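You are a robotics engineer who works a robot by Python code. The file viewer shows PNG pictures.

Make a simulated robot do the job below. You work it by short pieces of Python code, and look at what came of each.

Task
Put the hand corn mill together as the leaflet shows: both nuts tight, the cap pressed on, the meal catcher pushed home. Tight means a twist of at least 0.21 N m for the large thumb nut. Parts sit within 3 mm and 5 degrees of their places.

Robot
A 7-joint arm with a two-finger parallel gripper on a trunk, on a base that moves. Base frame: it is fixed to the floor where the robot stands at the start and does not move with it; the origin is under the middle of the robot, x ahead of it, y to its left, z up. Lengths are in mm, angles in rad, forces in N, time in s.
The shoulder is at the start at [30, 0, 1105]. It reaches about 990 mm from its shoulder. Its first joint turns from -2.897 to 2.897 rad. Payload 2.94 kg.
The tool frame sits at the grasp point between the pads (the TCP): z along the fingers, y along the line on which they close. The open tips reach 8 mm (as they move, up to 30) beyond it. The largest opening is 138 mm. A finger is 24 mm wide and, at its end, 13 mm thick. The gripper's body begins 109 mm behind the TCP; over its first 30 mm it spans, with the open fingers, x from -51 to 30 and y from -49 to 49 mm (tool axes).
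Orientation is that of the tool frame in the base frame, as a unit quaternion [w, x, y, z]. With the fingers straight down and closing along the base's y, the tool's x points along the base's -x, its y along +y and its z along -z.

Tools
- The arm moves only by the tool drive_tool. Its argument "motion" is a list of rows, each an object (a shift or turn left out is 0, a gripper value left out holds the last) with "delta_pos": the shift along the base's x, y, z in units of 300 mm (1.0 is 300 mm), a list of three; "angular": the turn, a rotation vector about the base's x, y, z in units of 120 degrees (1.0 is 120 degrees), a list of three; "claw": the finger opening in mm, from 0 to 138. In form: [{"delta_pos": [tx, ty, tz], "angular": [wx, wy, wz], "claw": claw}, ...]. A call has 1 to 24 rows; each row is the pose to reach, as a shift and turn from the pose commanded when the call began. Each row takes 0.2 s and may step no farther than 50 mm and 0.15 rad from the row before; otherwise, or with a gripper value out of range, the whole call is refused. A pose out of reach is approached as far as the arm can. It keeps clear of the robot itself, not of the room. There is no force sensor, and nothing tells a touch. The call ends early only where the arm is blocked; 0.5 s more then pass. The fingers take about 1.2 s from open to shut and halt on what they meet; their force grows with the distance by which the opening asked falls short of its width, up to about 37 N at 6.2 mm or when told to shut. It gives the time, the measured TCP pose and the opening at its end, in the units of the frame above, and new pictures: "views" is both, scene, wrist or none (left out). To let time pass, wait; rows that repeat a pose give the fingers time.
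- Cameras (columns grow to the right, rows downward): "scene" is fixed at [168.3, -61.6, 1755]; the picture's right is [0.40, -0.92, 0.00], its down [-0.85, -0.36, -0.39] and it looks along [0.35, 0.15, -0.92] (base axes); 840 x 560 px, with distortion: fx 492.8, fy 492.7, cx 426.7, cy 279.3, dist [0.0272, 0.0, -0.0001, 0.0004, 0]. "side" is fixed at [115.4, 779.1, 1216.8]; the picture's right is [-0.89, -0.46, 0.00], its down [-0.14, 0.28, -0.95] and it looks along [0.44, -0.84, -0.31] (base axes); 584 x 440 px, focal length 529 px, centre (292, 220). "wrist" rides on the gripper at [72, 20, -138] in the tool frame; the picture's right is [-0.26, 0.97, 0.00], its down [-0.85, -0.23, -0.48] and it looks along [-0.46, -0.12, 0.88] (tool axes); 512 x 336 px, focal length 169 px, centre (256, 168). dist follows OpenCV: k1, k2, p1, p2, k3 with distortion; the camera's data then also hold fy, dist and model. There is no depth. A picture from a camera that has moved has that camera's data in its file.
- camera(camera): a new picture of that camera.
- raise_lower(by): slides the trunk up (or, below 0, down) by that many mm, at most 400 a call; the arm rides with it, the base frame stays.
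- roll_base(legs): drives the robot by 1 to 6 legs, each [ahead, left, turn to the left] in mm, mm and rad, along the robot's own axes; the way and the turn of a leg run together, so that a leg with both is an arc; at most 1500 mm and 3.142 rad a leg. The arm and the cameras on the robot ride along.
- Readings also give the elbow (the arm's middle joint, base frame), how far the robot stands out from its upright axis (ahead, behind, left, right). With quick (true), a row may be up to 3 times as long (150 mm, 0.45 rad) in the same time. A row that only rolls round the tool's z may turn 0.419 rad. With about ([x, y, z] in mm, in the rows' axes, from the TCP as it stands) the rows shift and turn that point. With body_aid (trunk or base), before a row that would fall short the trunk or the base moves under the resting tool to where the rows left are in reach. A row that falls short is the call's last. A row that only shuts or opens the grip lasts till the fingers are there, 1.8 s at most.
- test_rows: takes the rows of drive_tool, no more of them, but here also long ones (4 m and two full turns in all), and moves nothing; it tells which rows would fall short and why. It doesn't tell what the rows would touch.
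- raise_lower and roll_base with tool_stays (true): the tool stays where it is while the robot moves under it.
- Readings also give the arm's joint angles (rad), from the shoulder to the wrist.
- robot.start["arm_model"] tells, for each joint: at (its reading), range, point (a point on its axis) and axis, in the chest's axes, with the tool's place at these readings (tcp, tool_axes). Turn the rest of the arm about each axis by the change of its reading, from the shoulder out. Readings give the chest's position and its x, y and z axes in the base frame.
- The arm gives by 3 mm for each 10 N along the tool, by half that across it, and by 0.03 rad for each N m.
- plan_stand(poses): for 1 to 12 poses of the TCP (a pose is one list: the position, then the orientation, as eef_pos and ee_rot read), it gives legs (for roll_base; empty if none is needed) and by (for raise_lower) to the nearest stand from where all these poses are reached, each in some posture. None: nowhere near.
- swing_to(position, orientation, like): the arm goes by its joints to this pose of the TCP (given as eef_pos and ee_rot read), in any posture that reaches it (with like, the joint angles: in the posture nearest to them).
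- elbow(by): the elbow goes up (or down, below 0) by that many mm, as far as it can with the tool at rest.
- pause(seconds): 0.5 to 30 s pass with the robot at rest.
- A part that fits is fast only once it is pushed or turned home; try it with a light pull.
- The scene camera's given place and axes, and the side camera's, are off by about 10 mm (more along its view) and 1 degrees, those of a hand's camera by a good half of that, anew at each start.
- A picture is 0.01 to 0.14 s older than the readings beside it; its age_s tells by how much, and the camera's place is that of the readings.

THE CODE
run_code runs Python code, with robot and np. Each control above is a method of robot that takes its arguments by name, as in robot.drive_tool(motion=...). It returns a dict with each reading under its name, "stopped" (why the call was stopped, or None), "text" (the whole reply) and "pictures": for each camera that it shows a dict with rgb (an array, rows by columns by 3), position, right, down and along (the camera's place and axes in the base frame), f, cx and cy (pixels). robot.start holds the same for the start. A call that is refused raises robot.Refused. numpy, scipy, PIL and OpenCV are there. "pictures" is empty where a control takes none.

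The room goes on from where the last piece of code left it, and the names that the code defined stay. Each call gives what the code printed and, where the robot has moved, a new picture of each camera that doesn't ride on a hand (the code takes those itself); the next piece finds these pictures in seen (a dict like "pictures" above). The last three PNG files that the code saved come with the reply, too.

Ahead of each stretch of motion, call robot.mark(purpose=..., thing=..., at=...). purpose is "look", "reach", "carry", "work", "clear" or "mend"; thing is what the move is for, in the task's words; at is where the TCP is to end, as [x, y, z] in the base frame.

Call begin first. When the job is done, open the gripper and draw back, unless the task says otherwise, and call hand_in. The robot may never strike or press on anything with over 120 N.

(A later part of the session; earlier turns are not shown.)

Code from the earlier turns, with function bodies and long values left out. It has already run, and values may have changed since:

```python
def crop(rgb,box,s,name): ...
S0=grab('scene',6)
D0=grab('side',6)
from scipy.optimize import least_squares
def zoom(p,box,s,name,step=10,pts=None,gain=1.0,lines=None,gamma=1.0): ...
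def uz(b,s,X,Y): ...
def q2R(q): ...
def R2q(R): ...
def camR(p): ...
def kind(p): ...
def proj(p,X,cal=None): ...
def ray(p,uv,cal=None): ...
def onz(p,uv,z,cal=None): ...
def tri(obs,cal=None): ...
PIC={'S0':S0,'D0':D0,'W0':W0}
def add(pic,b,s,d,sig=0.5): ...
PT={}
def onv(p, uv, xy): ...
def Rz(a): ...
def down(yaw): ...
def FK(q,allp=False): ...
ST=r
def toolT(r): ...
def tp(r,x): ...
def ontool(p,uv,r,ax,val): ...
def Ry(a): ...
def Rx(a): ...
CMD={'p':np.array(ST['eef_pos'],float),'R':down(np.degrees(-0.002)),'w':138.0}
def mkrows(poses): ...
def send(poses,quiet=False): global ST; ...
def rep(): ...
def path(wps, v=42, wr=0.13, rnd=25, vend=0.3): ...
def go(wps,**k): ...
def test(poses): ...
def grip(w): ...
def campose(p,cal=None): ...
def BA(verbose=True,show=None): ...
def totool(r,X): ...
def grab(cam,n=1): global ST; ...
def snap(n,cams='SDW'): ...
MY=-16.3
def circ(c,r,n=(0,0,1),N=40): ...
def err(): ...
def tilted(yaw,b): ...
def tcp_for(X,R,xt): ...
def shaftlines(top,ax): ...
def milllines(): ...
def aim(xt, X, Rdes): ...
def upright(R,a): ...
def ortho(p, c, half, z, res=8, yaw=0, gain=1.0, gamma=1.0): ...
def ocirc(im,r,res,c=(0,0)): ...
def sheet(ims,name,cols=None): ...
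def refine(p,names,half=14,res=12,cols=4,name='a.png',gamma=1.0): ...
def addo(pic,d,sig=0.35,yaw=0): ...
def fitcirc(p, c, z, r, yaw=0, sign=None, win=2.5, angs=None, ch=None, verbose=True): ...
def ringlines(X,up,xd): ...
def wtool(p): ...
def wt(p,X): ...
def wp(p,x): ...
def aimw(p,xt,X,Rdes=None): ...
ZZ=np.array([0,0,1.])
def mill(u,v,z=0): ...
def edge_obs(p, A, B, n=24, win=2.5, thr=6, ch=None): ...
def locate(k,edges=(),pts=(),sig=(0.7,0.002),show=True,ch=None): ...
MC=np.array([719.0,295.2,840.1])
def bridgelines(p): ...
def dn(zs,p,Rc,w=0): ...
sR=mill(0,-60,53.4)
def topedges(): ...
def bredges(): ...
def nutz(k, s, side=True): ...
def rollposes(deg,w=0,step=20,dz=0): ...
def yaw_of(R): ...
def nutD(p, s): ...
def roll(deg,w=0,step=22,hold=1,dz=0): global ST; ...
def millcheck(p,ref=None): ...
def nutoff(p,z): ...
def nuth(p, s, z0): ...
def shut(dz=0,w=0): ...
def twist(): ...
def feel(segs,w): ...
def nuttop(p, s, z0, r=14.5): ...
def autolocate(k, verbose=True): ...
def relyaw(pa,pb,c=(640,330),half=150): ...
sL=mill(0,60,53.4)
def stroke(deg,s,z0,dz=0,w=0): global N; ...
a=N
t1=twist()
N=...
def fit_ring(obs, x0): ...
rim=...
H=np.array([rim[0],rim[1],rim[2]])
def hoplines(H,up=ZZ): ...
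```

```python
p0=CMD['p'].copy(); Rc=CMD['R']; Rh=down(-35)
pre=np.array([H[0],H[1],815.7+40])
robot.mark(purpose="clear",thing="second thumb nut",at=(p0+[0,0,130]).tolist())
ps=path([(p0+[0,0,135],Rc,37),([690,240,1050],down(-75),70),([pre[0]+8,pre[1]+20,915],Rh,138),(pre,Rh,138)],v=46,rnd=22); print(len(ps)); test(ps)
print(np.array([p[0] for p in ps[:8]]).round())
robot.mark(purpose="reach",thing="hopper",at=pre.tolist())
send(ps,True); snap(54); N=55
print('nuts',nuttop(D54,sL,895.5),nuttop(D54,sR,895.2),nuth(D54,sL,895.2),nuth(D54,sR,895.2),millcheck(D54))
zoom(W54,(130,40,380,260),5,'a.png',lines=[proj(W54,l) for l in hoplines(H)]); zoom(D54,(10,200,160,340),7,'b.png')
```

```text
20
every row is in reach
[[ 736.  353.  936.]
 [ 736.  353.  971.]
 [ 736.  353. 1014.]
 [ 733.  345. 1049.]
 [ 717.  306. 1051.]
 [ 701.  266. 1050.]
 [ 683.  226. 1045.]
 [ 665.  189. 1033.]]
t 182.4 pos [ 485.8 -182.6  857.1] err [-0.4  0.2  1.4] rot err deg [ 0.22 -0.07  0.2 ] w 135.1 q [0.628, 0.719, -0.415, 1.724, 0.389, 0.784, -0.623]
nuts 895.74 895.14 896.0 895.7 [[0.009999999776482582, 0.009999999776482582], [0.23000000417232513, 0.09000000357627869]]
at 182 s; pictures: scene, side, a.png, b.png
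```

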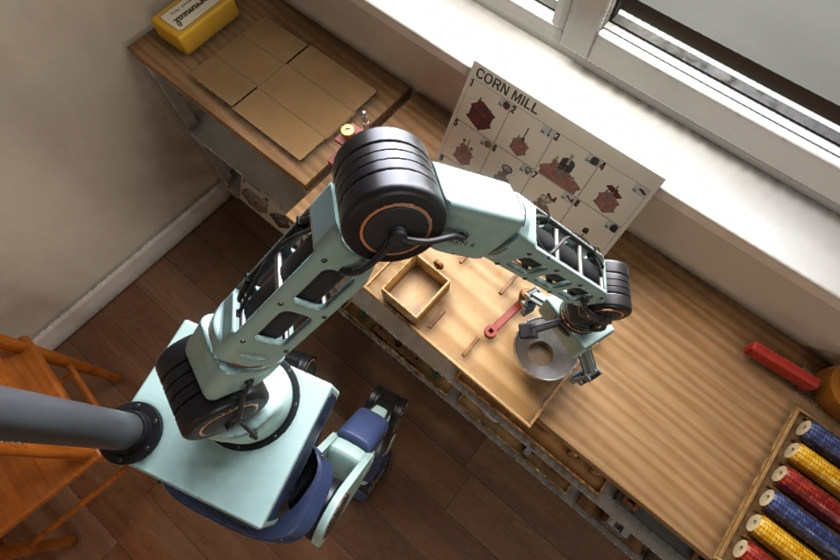

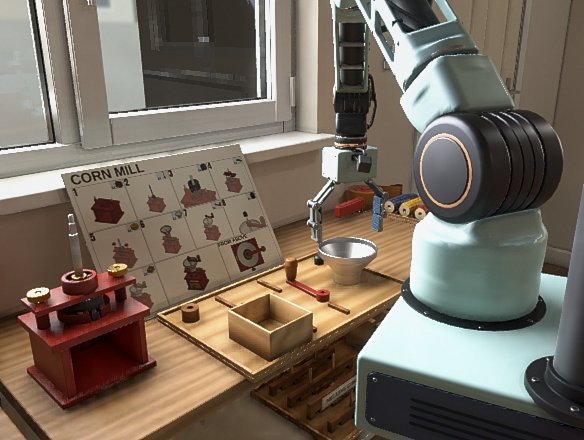

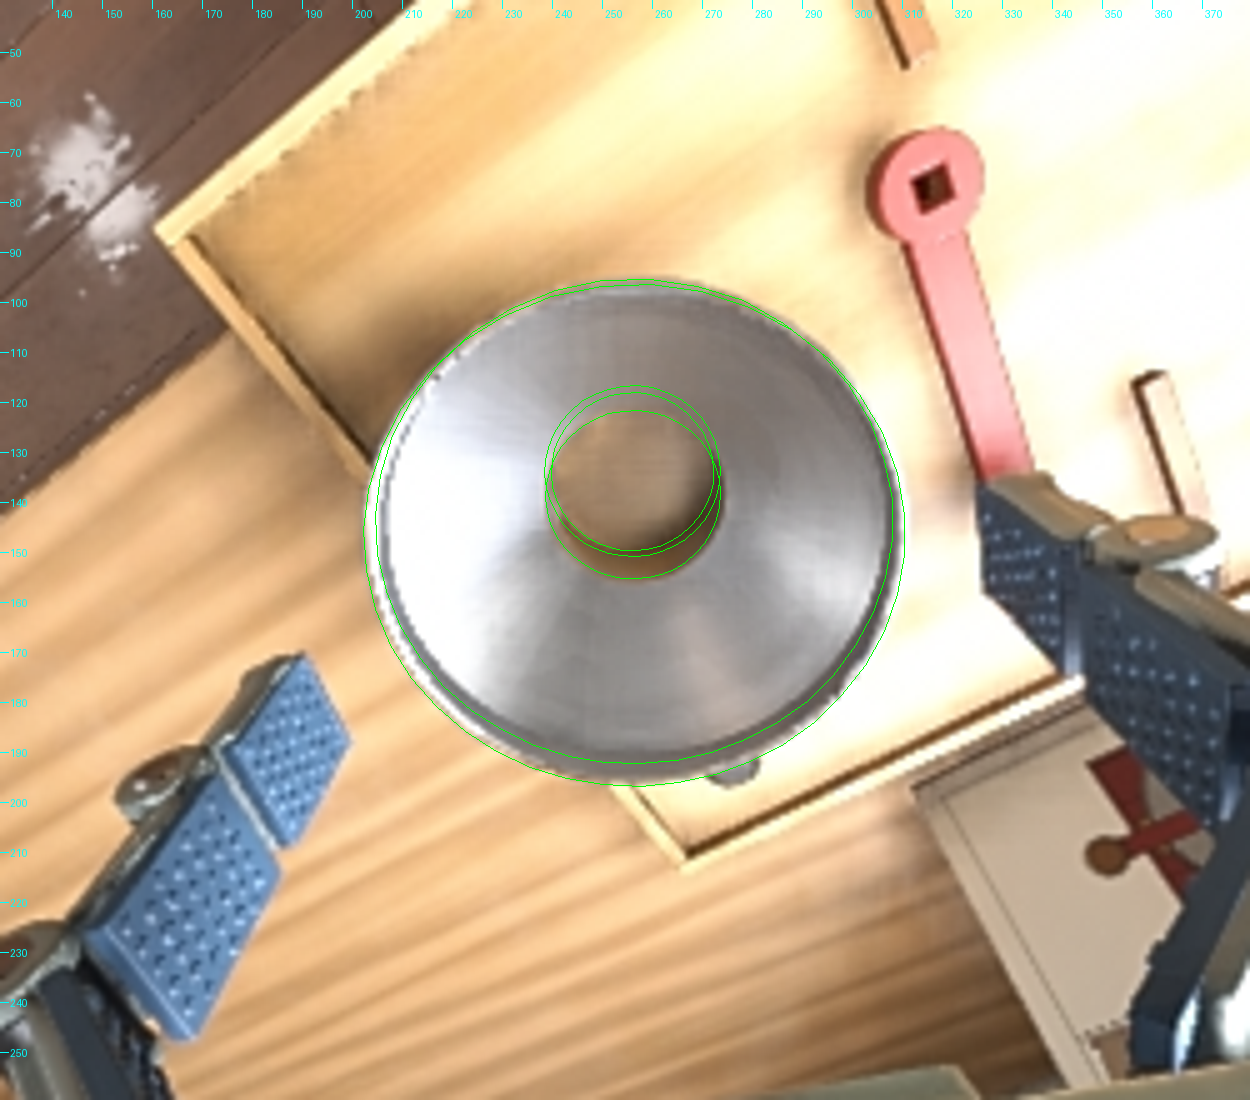

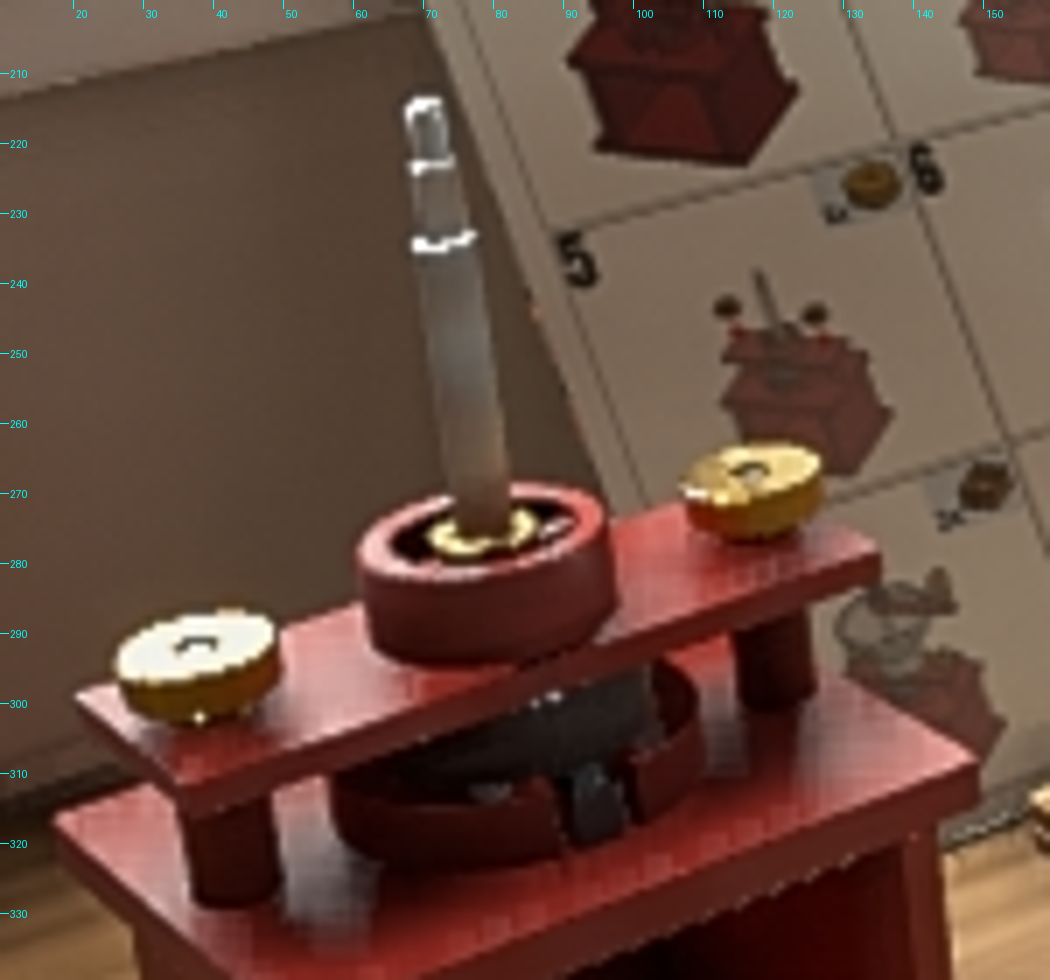

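```python
c,r=fitcirc(W54,H,H[2]-52,25.5,win=2)
p,Rc=aimw(W54,np.zeros(3),[(H[0]+c[0])/2,(H[1]+c[1])/2,815.5],Rh)
robot.mark(purpose="reach",thing="hopper",at=p.tolist())
send(path([(p,Rc,138)],v=20)+[(p,Rc,0)],True); snap(55); N=56
zoom(W55,(130,60,380,260),5,'a.png',lines=[proj(W55,l) for l in hoplines(H)]); zoom(D55,(295,190,400,295),9,'b.png')
```

```text
circle [ 486.73 -182.62] r 25.68 rms 0.2
t 184.6 pos [ 487.1 -182.1  815.2] err [0.6 1.  0.6] rot err deg [ 0.12 -0.22  0.19] w 122.7 q [0.654, 0.792, -0.375, 1.731, 0.422, 0.695, -0.648]
at 185 s; pictures: scene, side, a.png, b.png
```

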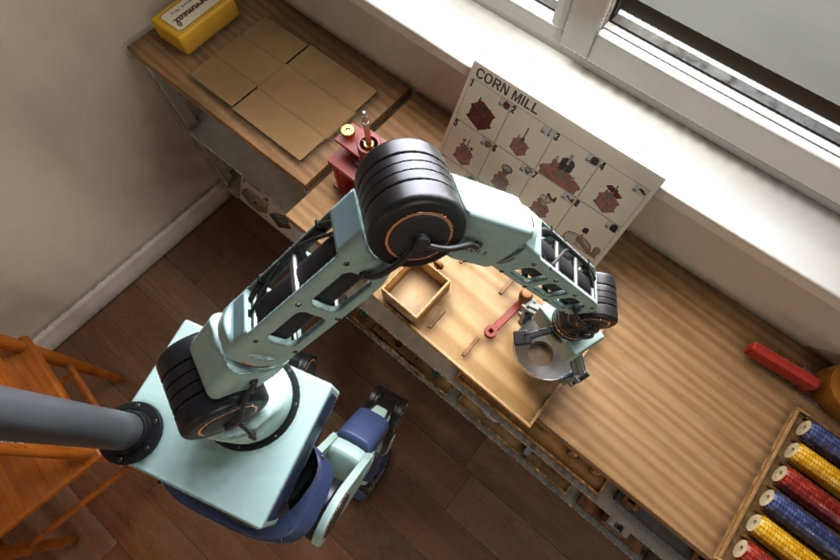

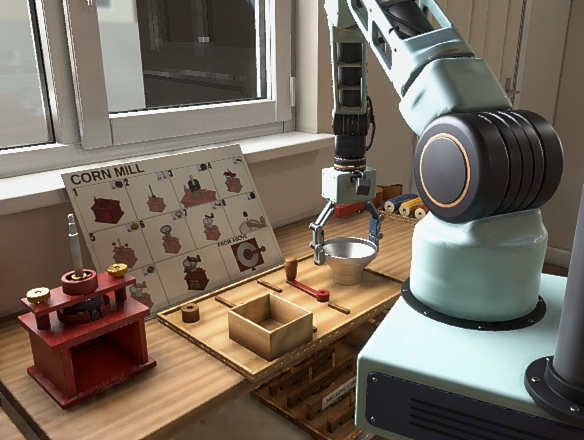

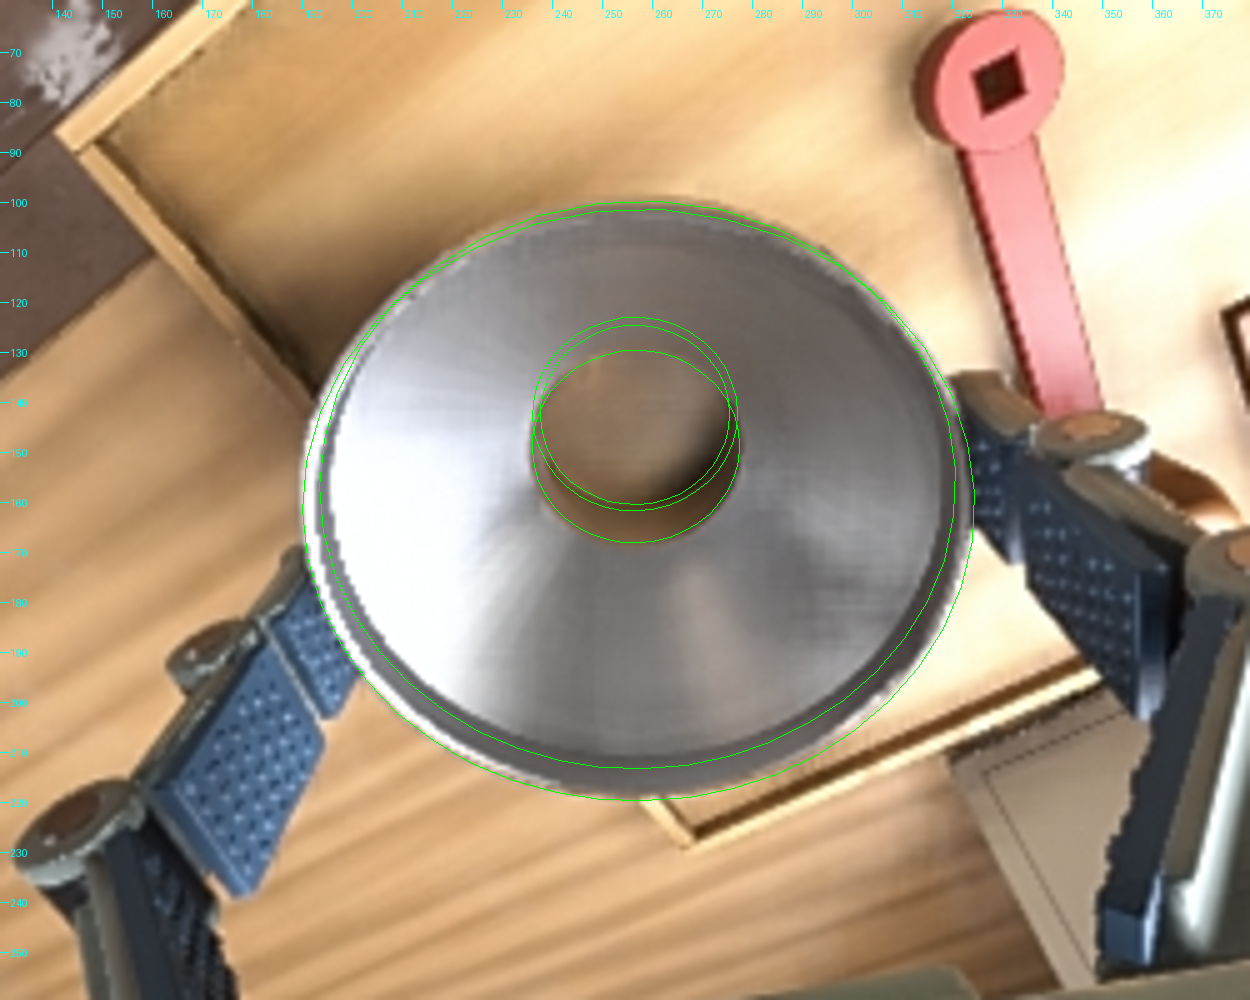

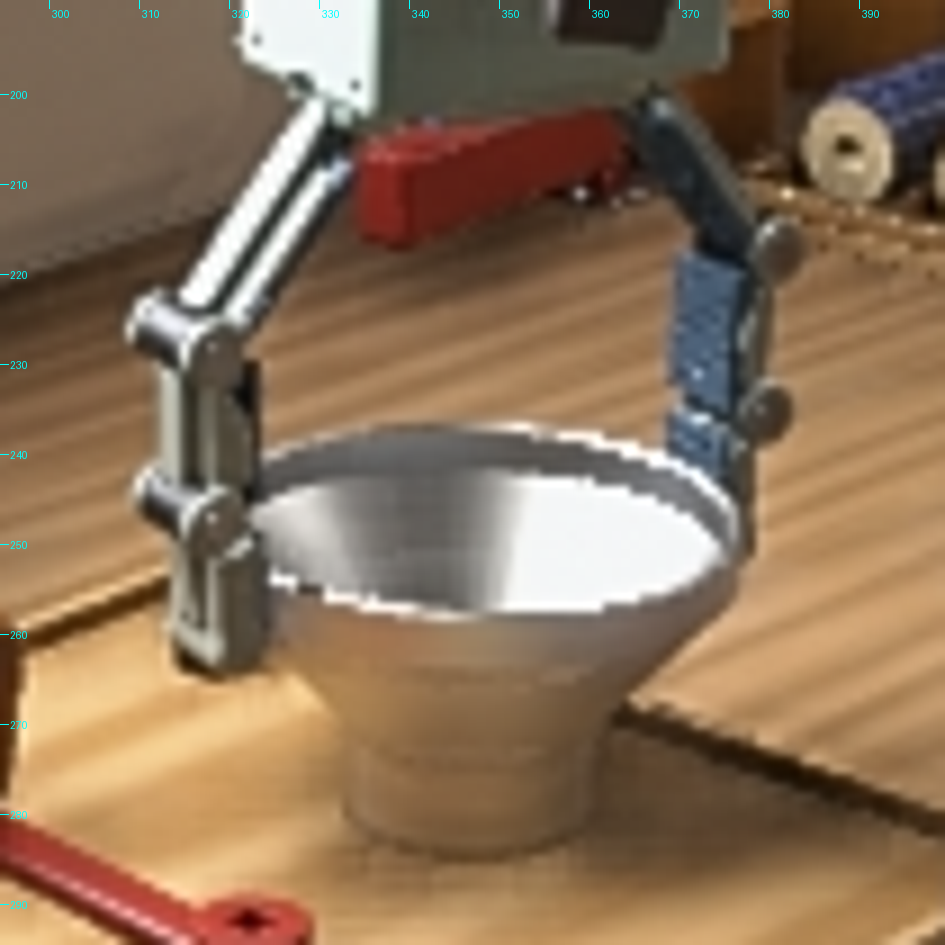

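```python
cT,_=fitcirc(W55,H,H[2]-52,25.6,win=2); cR,_=fitcirc(W55,H,H[2],62,win=1.5,angs=-35+np.arange(-60,61,4))
up_t=ZZ@wtool(W55)[0]; hop_t=wt(W55,[cT[0],cT[1],746.4]); print(hop_t,up_t)
Rm=down(MY); p0=CMD['p'].copy()
ab=tcp_for([MC[0],MC[1],1014],Rm,hop_t); lo=tcp_for([MC[0],MC[1],908],Rm,hop_t)
ps=[(p0+[0,0,3],CMD['R'],0)]+path([(p0+[0,0,80],None,0),([ab[0]-45,ab[1]-95,ab[2]+6],down(MY-3),0),(ab,Rm,0)],v=32,rnd=30); print(len(ps)); test(ps)
robot.mark(purpose="carry",thing="hopper",at=lo.tolist())
send(ps); snap(56,'W')
cT2,r2=fitcirc(W56,wp(W56,hop_t),wp(W56,hop_t)[2]+22,25.6,win=2.5); print(wt(W56,cT2),wt(W55,cT))
if ST['gripper_width']>120 and np.linalg.norm(wt(W56,cT2)-wt(W55,cT))<2.5:
    p,Rc=aimw(W56,hop_t,[MC[0],MC[1],908],upright(Rm,up_t))
    send(path([(p,Rc,0)],v=26,vend=0.2),True)
snap(57); N=58
X=wp(W57,hop_t); print(X,wtool(W57)[0]@up_t)
L=hoplines(X+74*ZZ)+[circ(mill(0,0,61),24.5),circ(mill(0,0,61),10.5),circ(mill(0,0,154),3.3)]+milllines()[-1:]
zoom(W57,(150,60,360,260),6,'a.png',lines=[proj(W57,l) for l in L]); zoom(D57,(10,180,160,320),7,'b.png',lines=[proj(D57,l) for l in L])
```

```text
circle [ 486.12 -182.96] r 25.72 rms 0.14
circle [ 486.23 -182.9 ] r 60.64 rms 0.29
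[ 0.45255535 -0.05280554 68.34717837] [-0.00394855  0.00048555 -0.99999209]
24
every row is in reach
t 190.0 pos [ 718.7  295.3 1081.2] err [-0.7  0.2 -1.1] rot err deg [-0.02 -0.11 -0.03] w 122.7 q [-0.297, 0.487, -0.258, 1.353, 0.124, 1.318, 0.323]
t 190.0 pos [ 718.7  295.3 1081.2] err [-0.7  0.2 -1.1] rot err deg [-0.02 -0.11 -0.03] w 122.7 q [-0.297, 0.487, -0.258, 1.353, 0.124, 1.318, 0.323]
circle [720.03 296.08] r 25.89 rms 0.13
[ 0.53534615  0.05241731 46.34714356] [ 0.36571998 -0.04212748 46.35562659]
t 191.8 pos [719.4 293.3 977.2] err [ 1.2 -1.2 -0.1] rot err deg [ 0.08 -0.01 -0.03] w 122.7 q [-0.311, 0.571, -0.269, 1.529, 0.166, 1.063, 0.286]
[718.56953513 295.01721726 908.41145417] [ 0.00294287 -0.00256072  0.99999239]
at 192 s; pictures: scene, side, a.png, b.png
```

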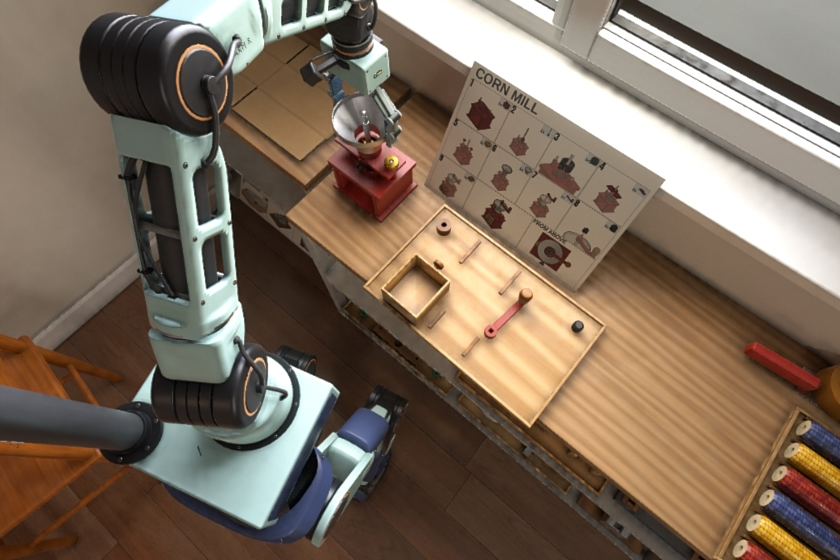

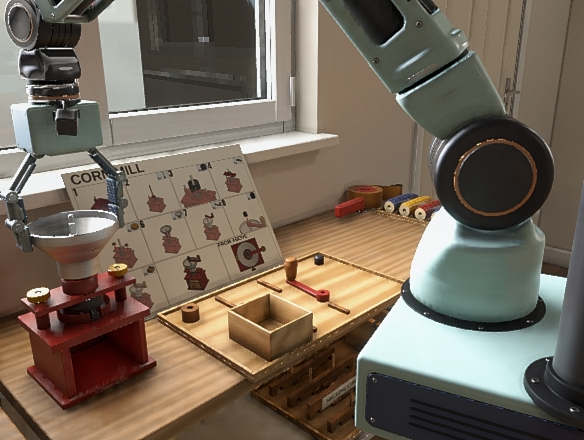

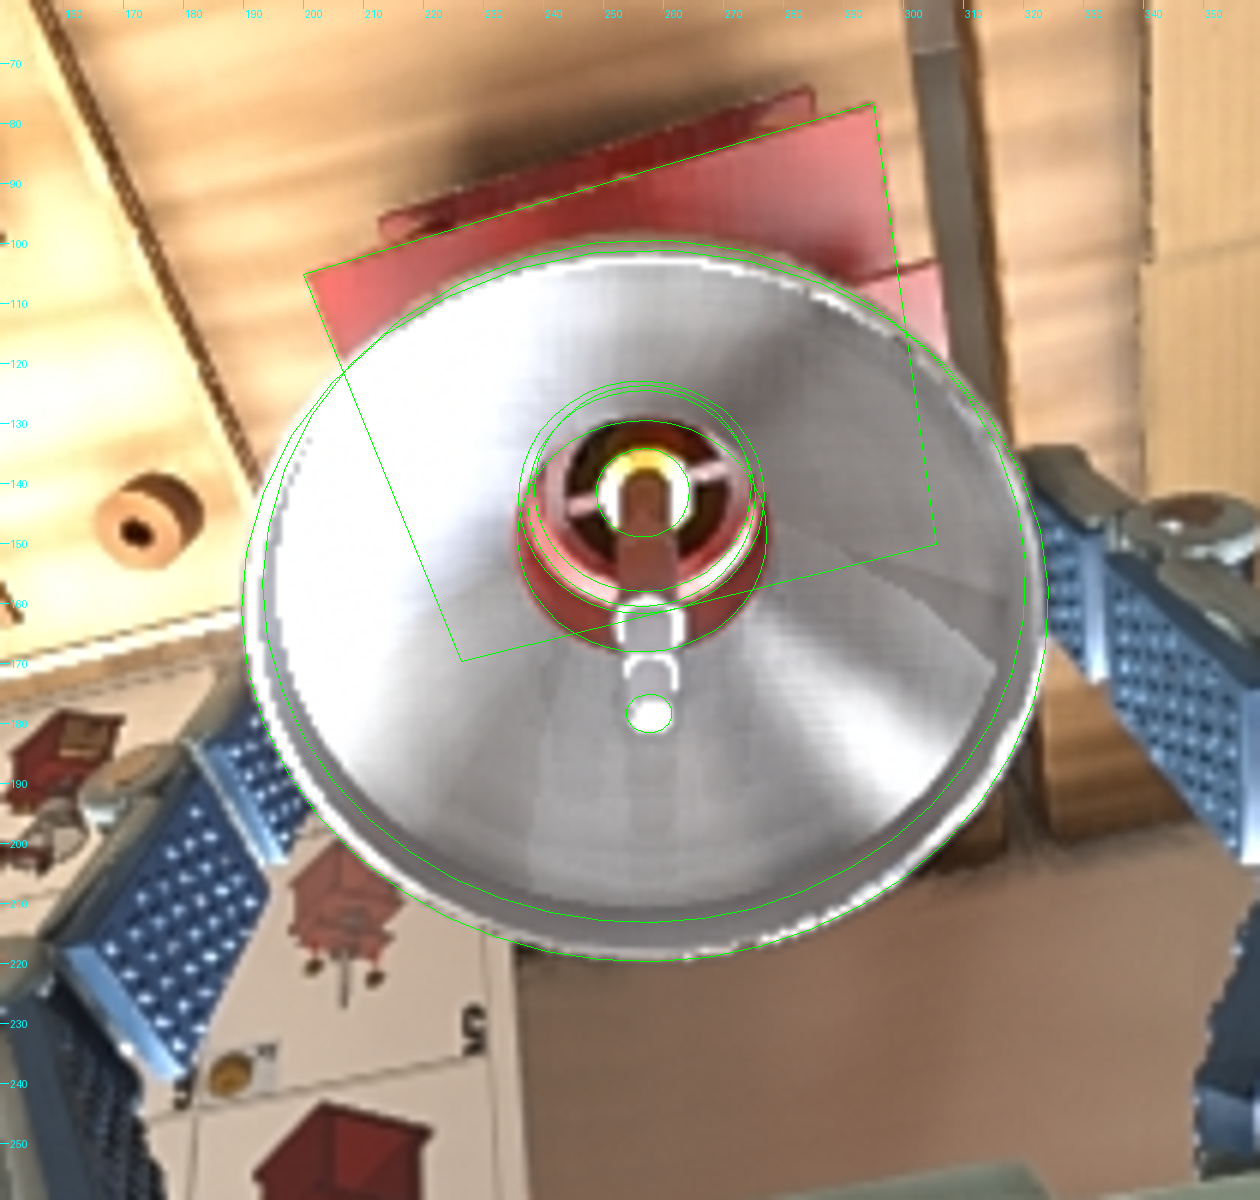

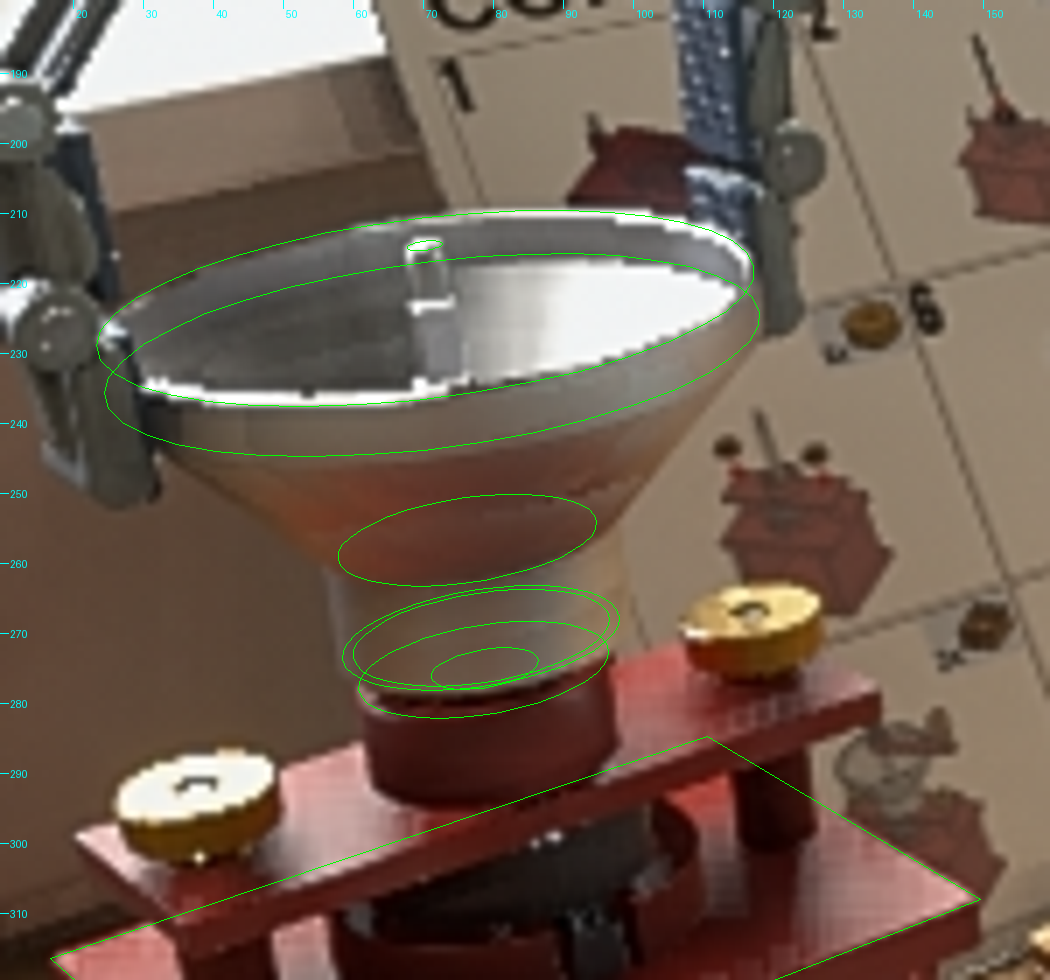

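```python
b=(150,60)
locate('W57',[(mill(-60,75),mill(-60,-75)),(mill(-60,75),mill(-35,75)),(mill(-60,-75),mill(-40,-75))],[(mill(0,0,154),uz(b,6,649,715)),(mill(0,0,61),uz(b,6,644,492)),(PT['holder'],uz(b,6,137,533))],ch=(1,-1.3,0))
X=wp(W57,hop_t); print(X)
p=CMD['p']+np.r_[(MC-X)[:2],0]; Rc=CMD['R']; print(p-CMD['p'])
dn([2,5,8,11,13,13],p,Rc)
if err()[2]<3: dn([18,23,27,30,30],p,Rc)
snap(58); N=59
X=wp(W58,hop_t); print(X)
L=hoplines(mill(0,0,40+74))
zoom(W58,(150,60,360,260),6,'a.png'); zoom(D58,(10,200,160,340),7,'b.png',lines=[proj(D58,l) for l in L[:1]+L[-1:]])
```

```text
W57 pose fix [-0.   -0.13  0.34] [-0.01 -0.05 -0.17] n 70 med res px 0.1 [ 0.17 -0.06  0.03  0.34  0.03  0.05]
[718.49043304 294.7196288  908.06310767]
[0.50956696 0.4803712  0.        ]
t 193.1 pos [719.2 294.1 964. ] err [ 0.5 -0.8 -0.3] rot err deg [-0.05 -0.1  -0.03] w 122.7 q [-0.311, 0.586, -0.265, 1.543, 0.169, 1.031, 0.284]
t 194.2 pos [719.  293.3 949.7] err [ 0.3 -1.6  2.4] rot err deg [ 0.08 -0.01 -0.03] w 122.7 q [-0.305, 0.607, -0.26, 1.555, 0.175, 1.002, 0.279]
t 194.2 pos [719.  293.3 949.7] err [ 0.3 -1.6  2.4] rot err deg [ 0.08 -0.01 -0.03] w 122.7 q [-0.305, 0.607, -0.26, 1.555, 0.175, 1.002, 0.279]
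[718.68805861 294.81175171 880.30613327]
at 194 s; pictures: scene, side, a.png, b.png
```

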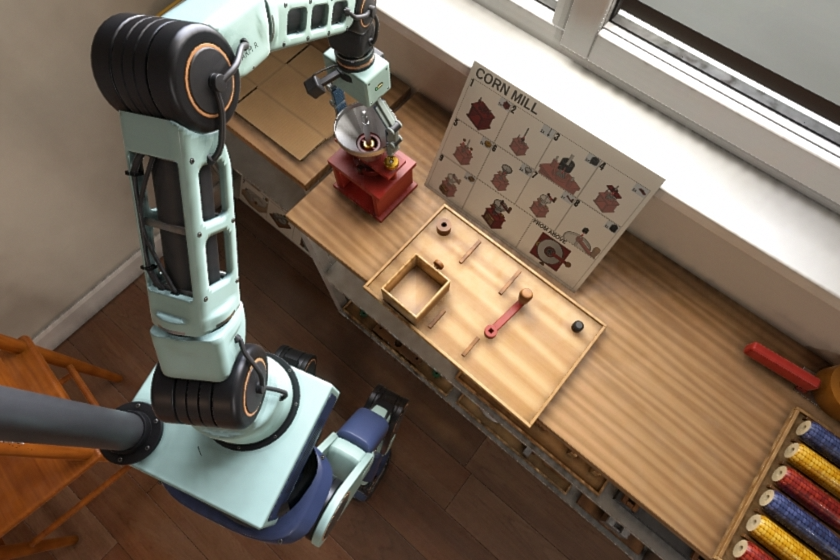

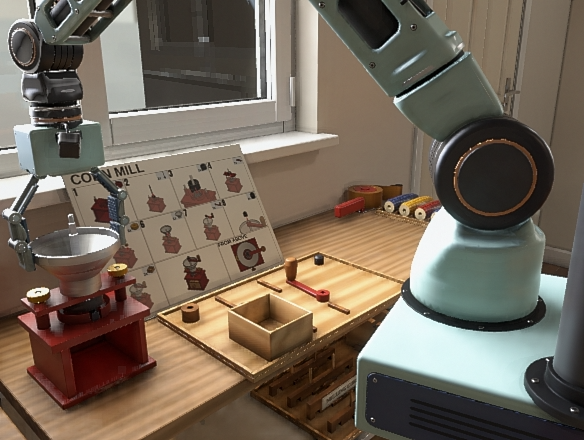

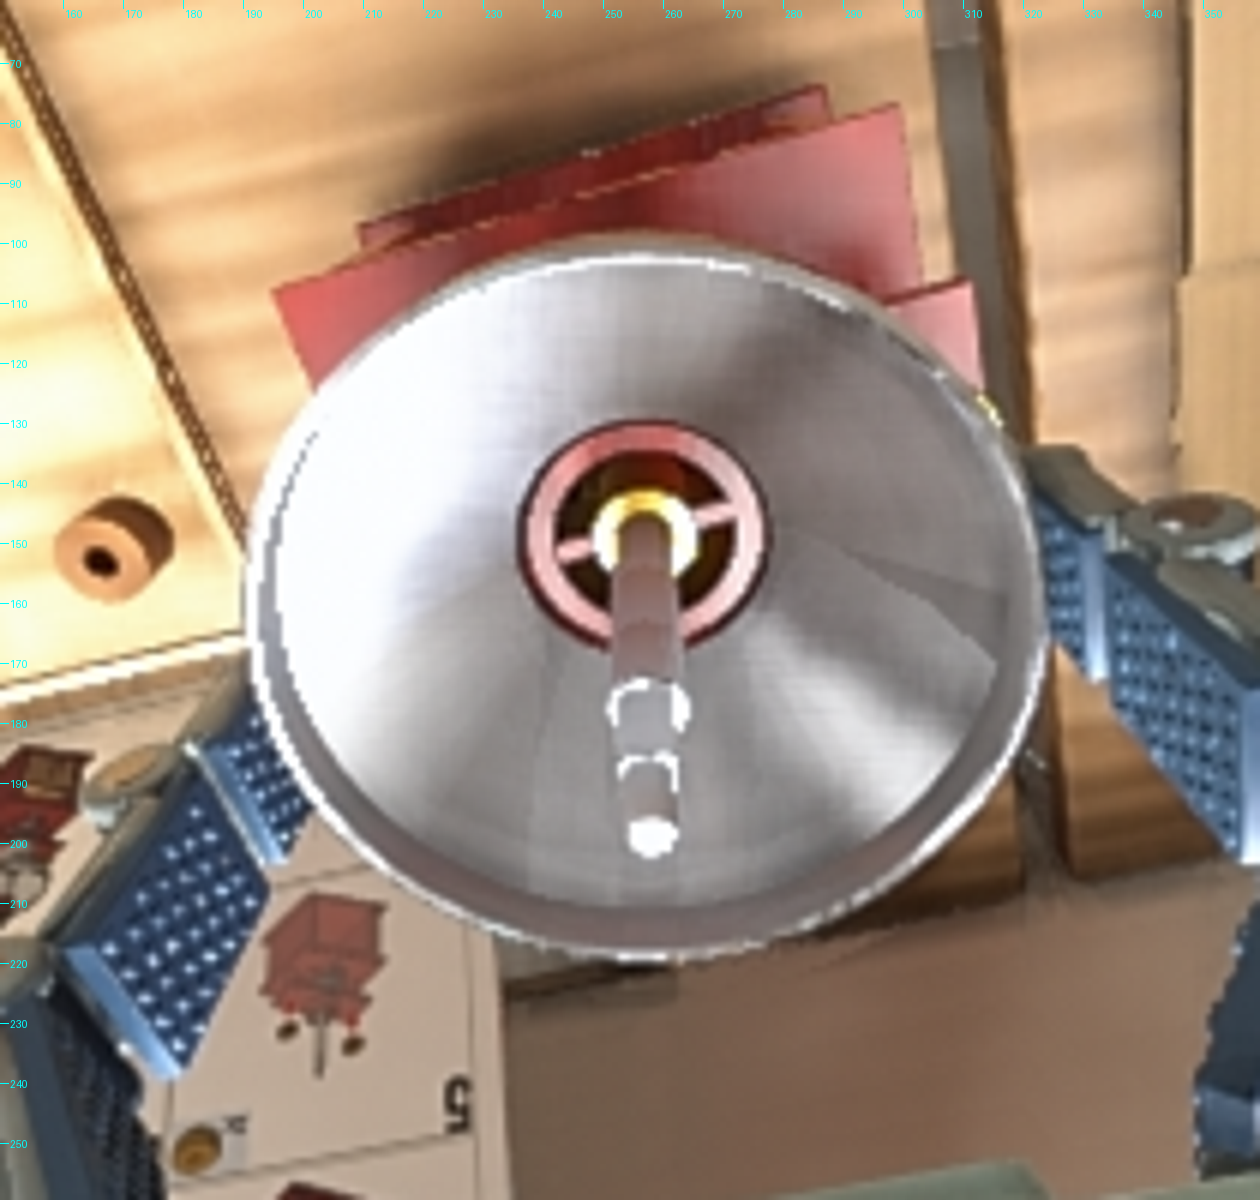

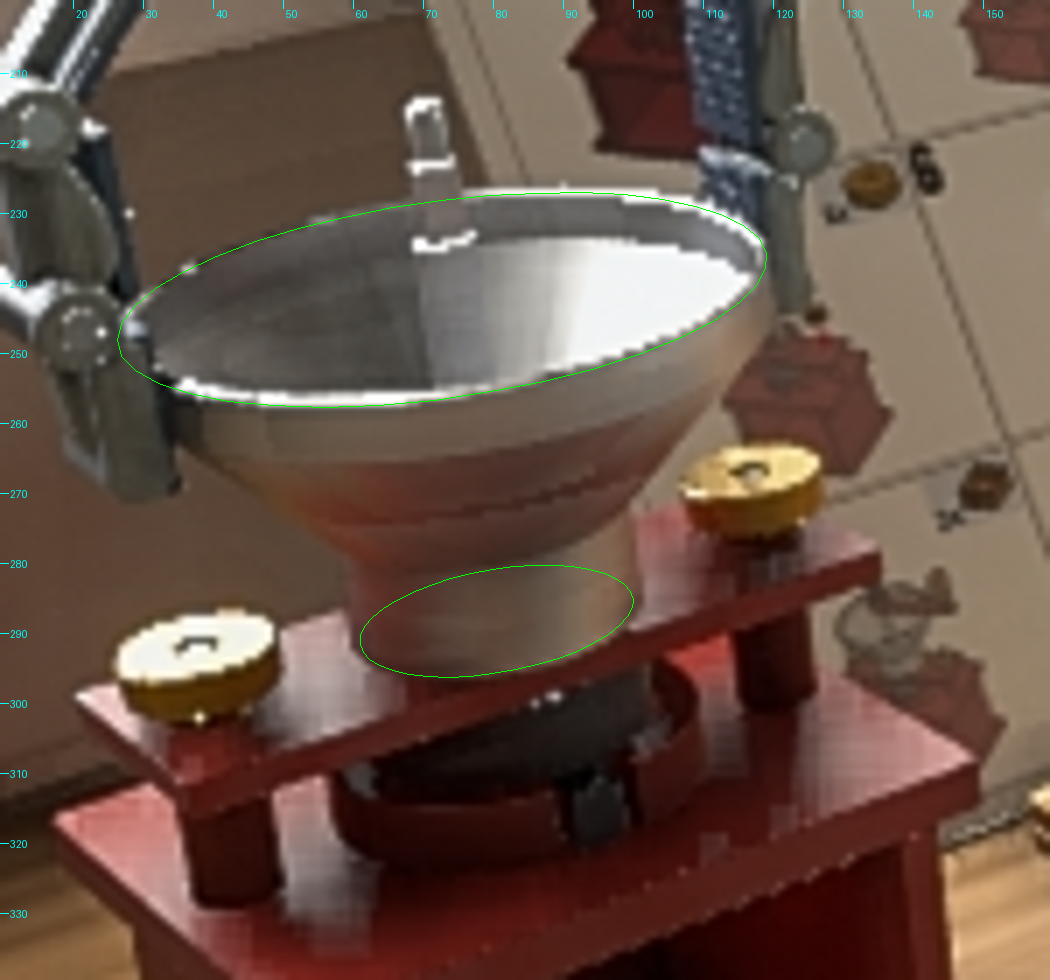

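```python
locate('W17',[(mill(-60,75),mill(-60,-75)),(mill(-60,75),mill(-10,75)),(mill(-60,-75),mill(-15,-75))],[],ch=(1,-1.3,0))
ims=[]
for z in (982,964):
    for p in (W16,W17,W22,W58): ims.append(ortho(p,MC,11,z,15,MY))
sheet(ims,'a.png',4)
sheet([zoom(W17,(215,165,265,225),11,None,step=5),zoom(W22,(235,190,280,250),11,None,step=5)],'b.png')
ck=PT['crank0']; kn=PT['knob0']; print(ck,kn,np.degrees(np.arctan2(*(kn-ck)[1::-1])),np.linalg.norm((kn-ck)[:2]))
mid=(ck+kn)/2
sheet([ortho(W18,ck,16,761.8,14,-22),ortho(W19,ck,16,761.8,14,-22),ortho(W55,ck,16,761.8,14,-22),ortho(W23,mid,70,753,3.2,-22),ortho(W55,mid,70,753,3.2,-22),ortho(W13,mid,70,753,3.2,-22)],'c.png',3)
```

```text
W17 pose fix [ 1.45  0.41 -1.38] [-0.02  0.02  0.01] n 72 med res px 0.06 []
[493.096093   -75.88581205 761.80654277] [ 582.99247524 -113.52631773  800.50481848] -22.719543591992313 97.45854096939279
at 194 s; pictures: a.png, b.png, c.png
```

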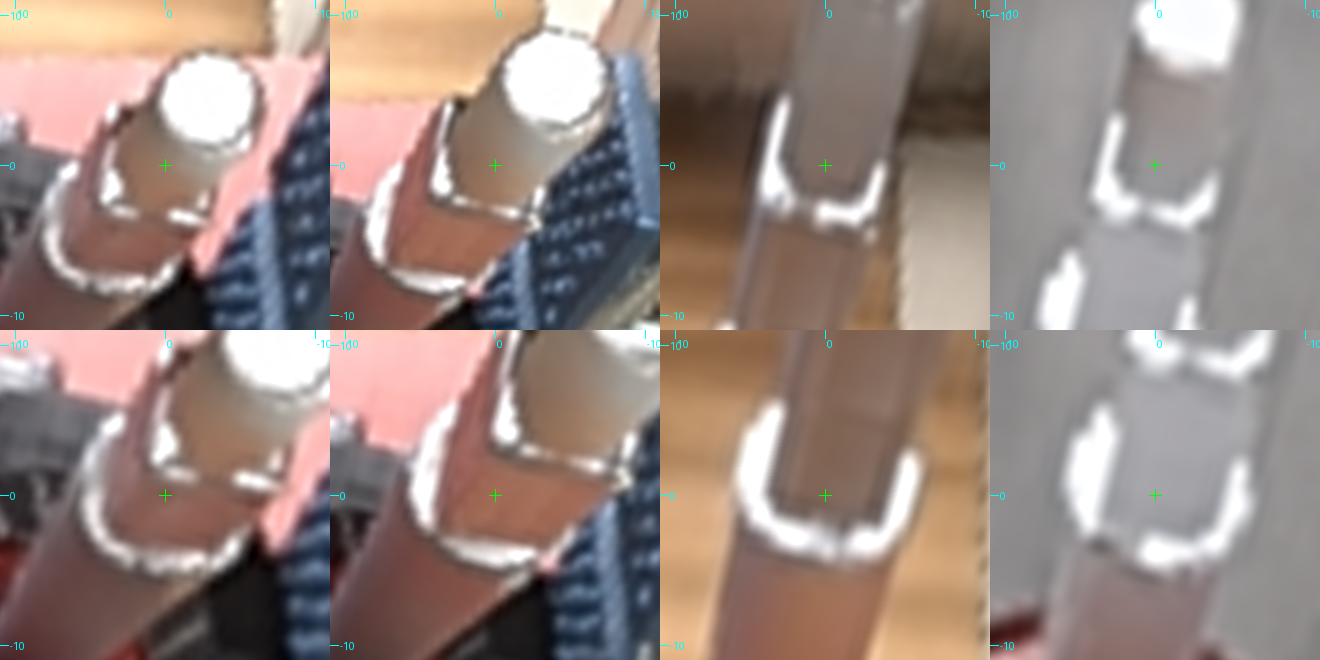

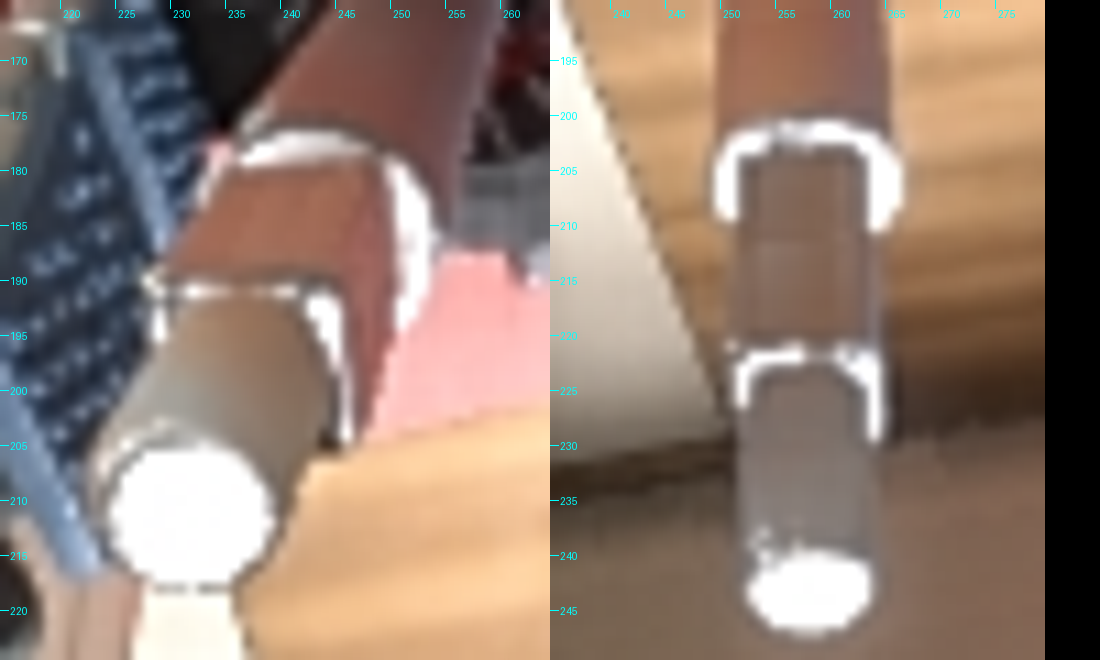

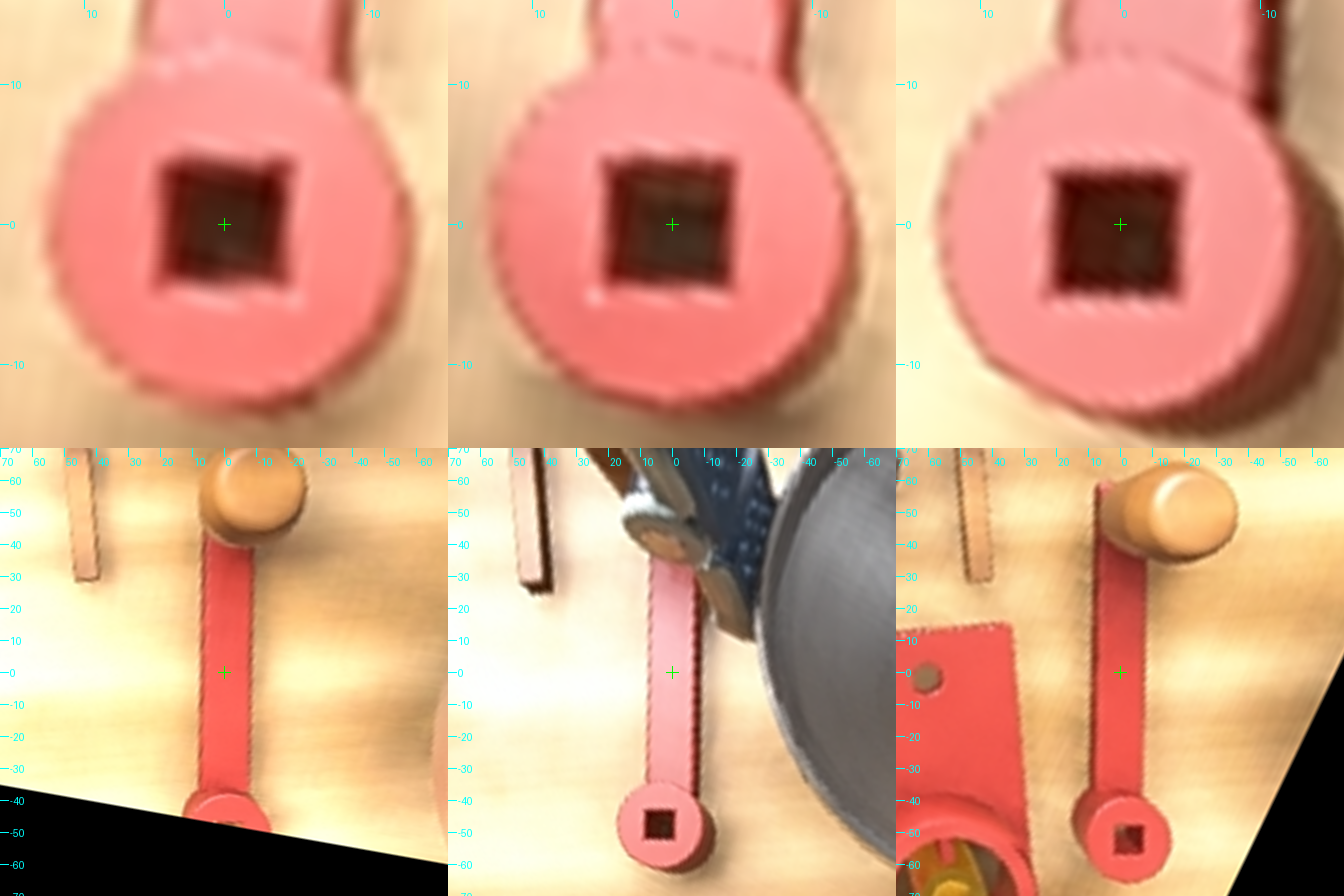

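```python
zoom(D58,(278,250,338,308),18,'a.png',step=5)
zoom(W42,(315,155,365,250),11,'b.png',step=5,gamma=1.5)
zoom(W13,(215,10,335,90),10,'c.png')
```

```text
at 194 s; pictures: a.png, b.png, c.png
```

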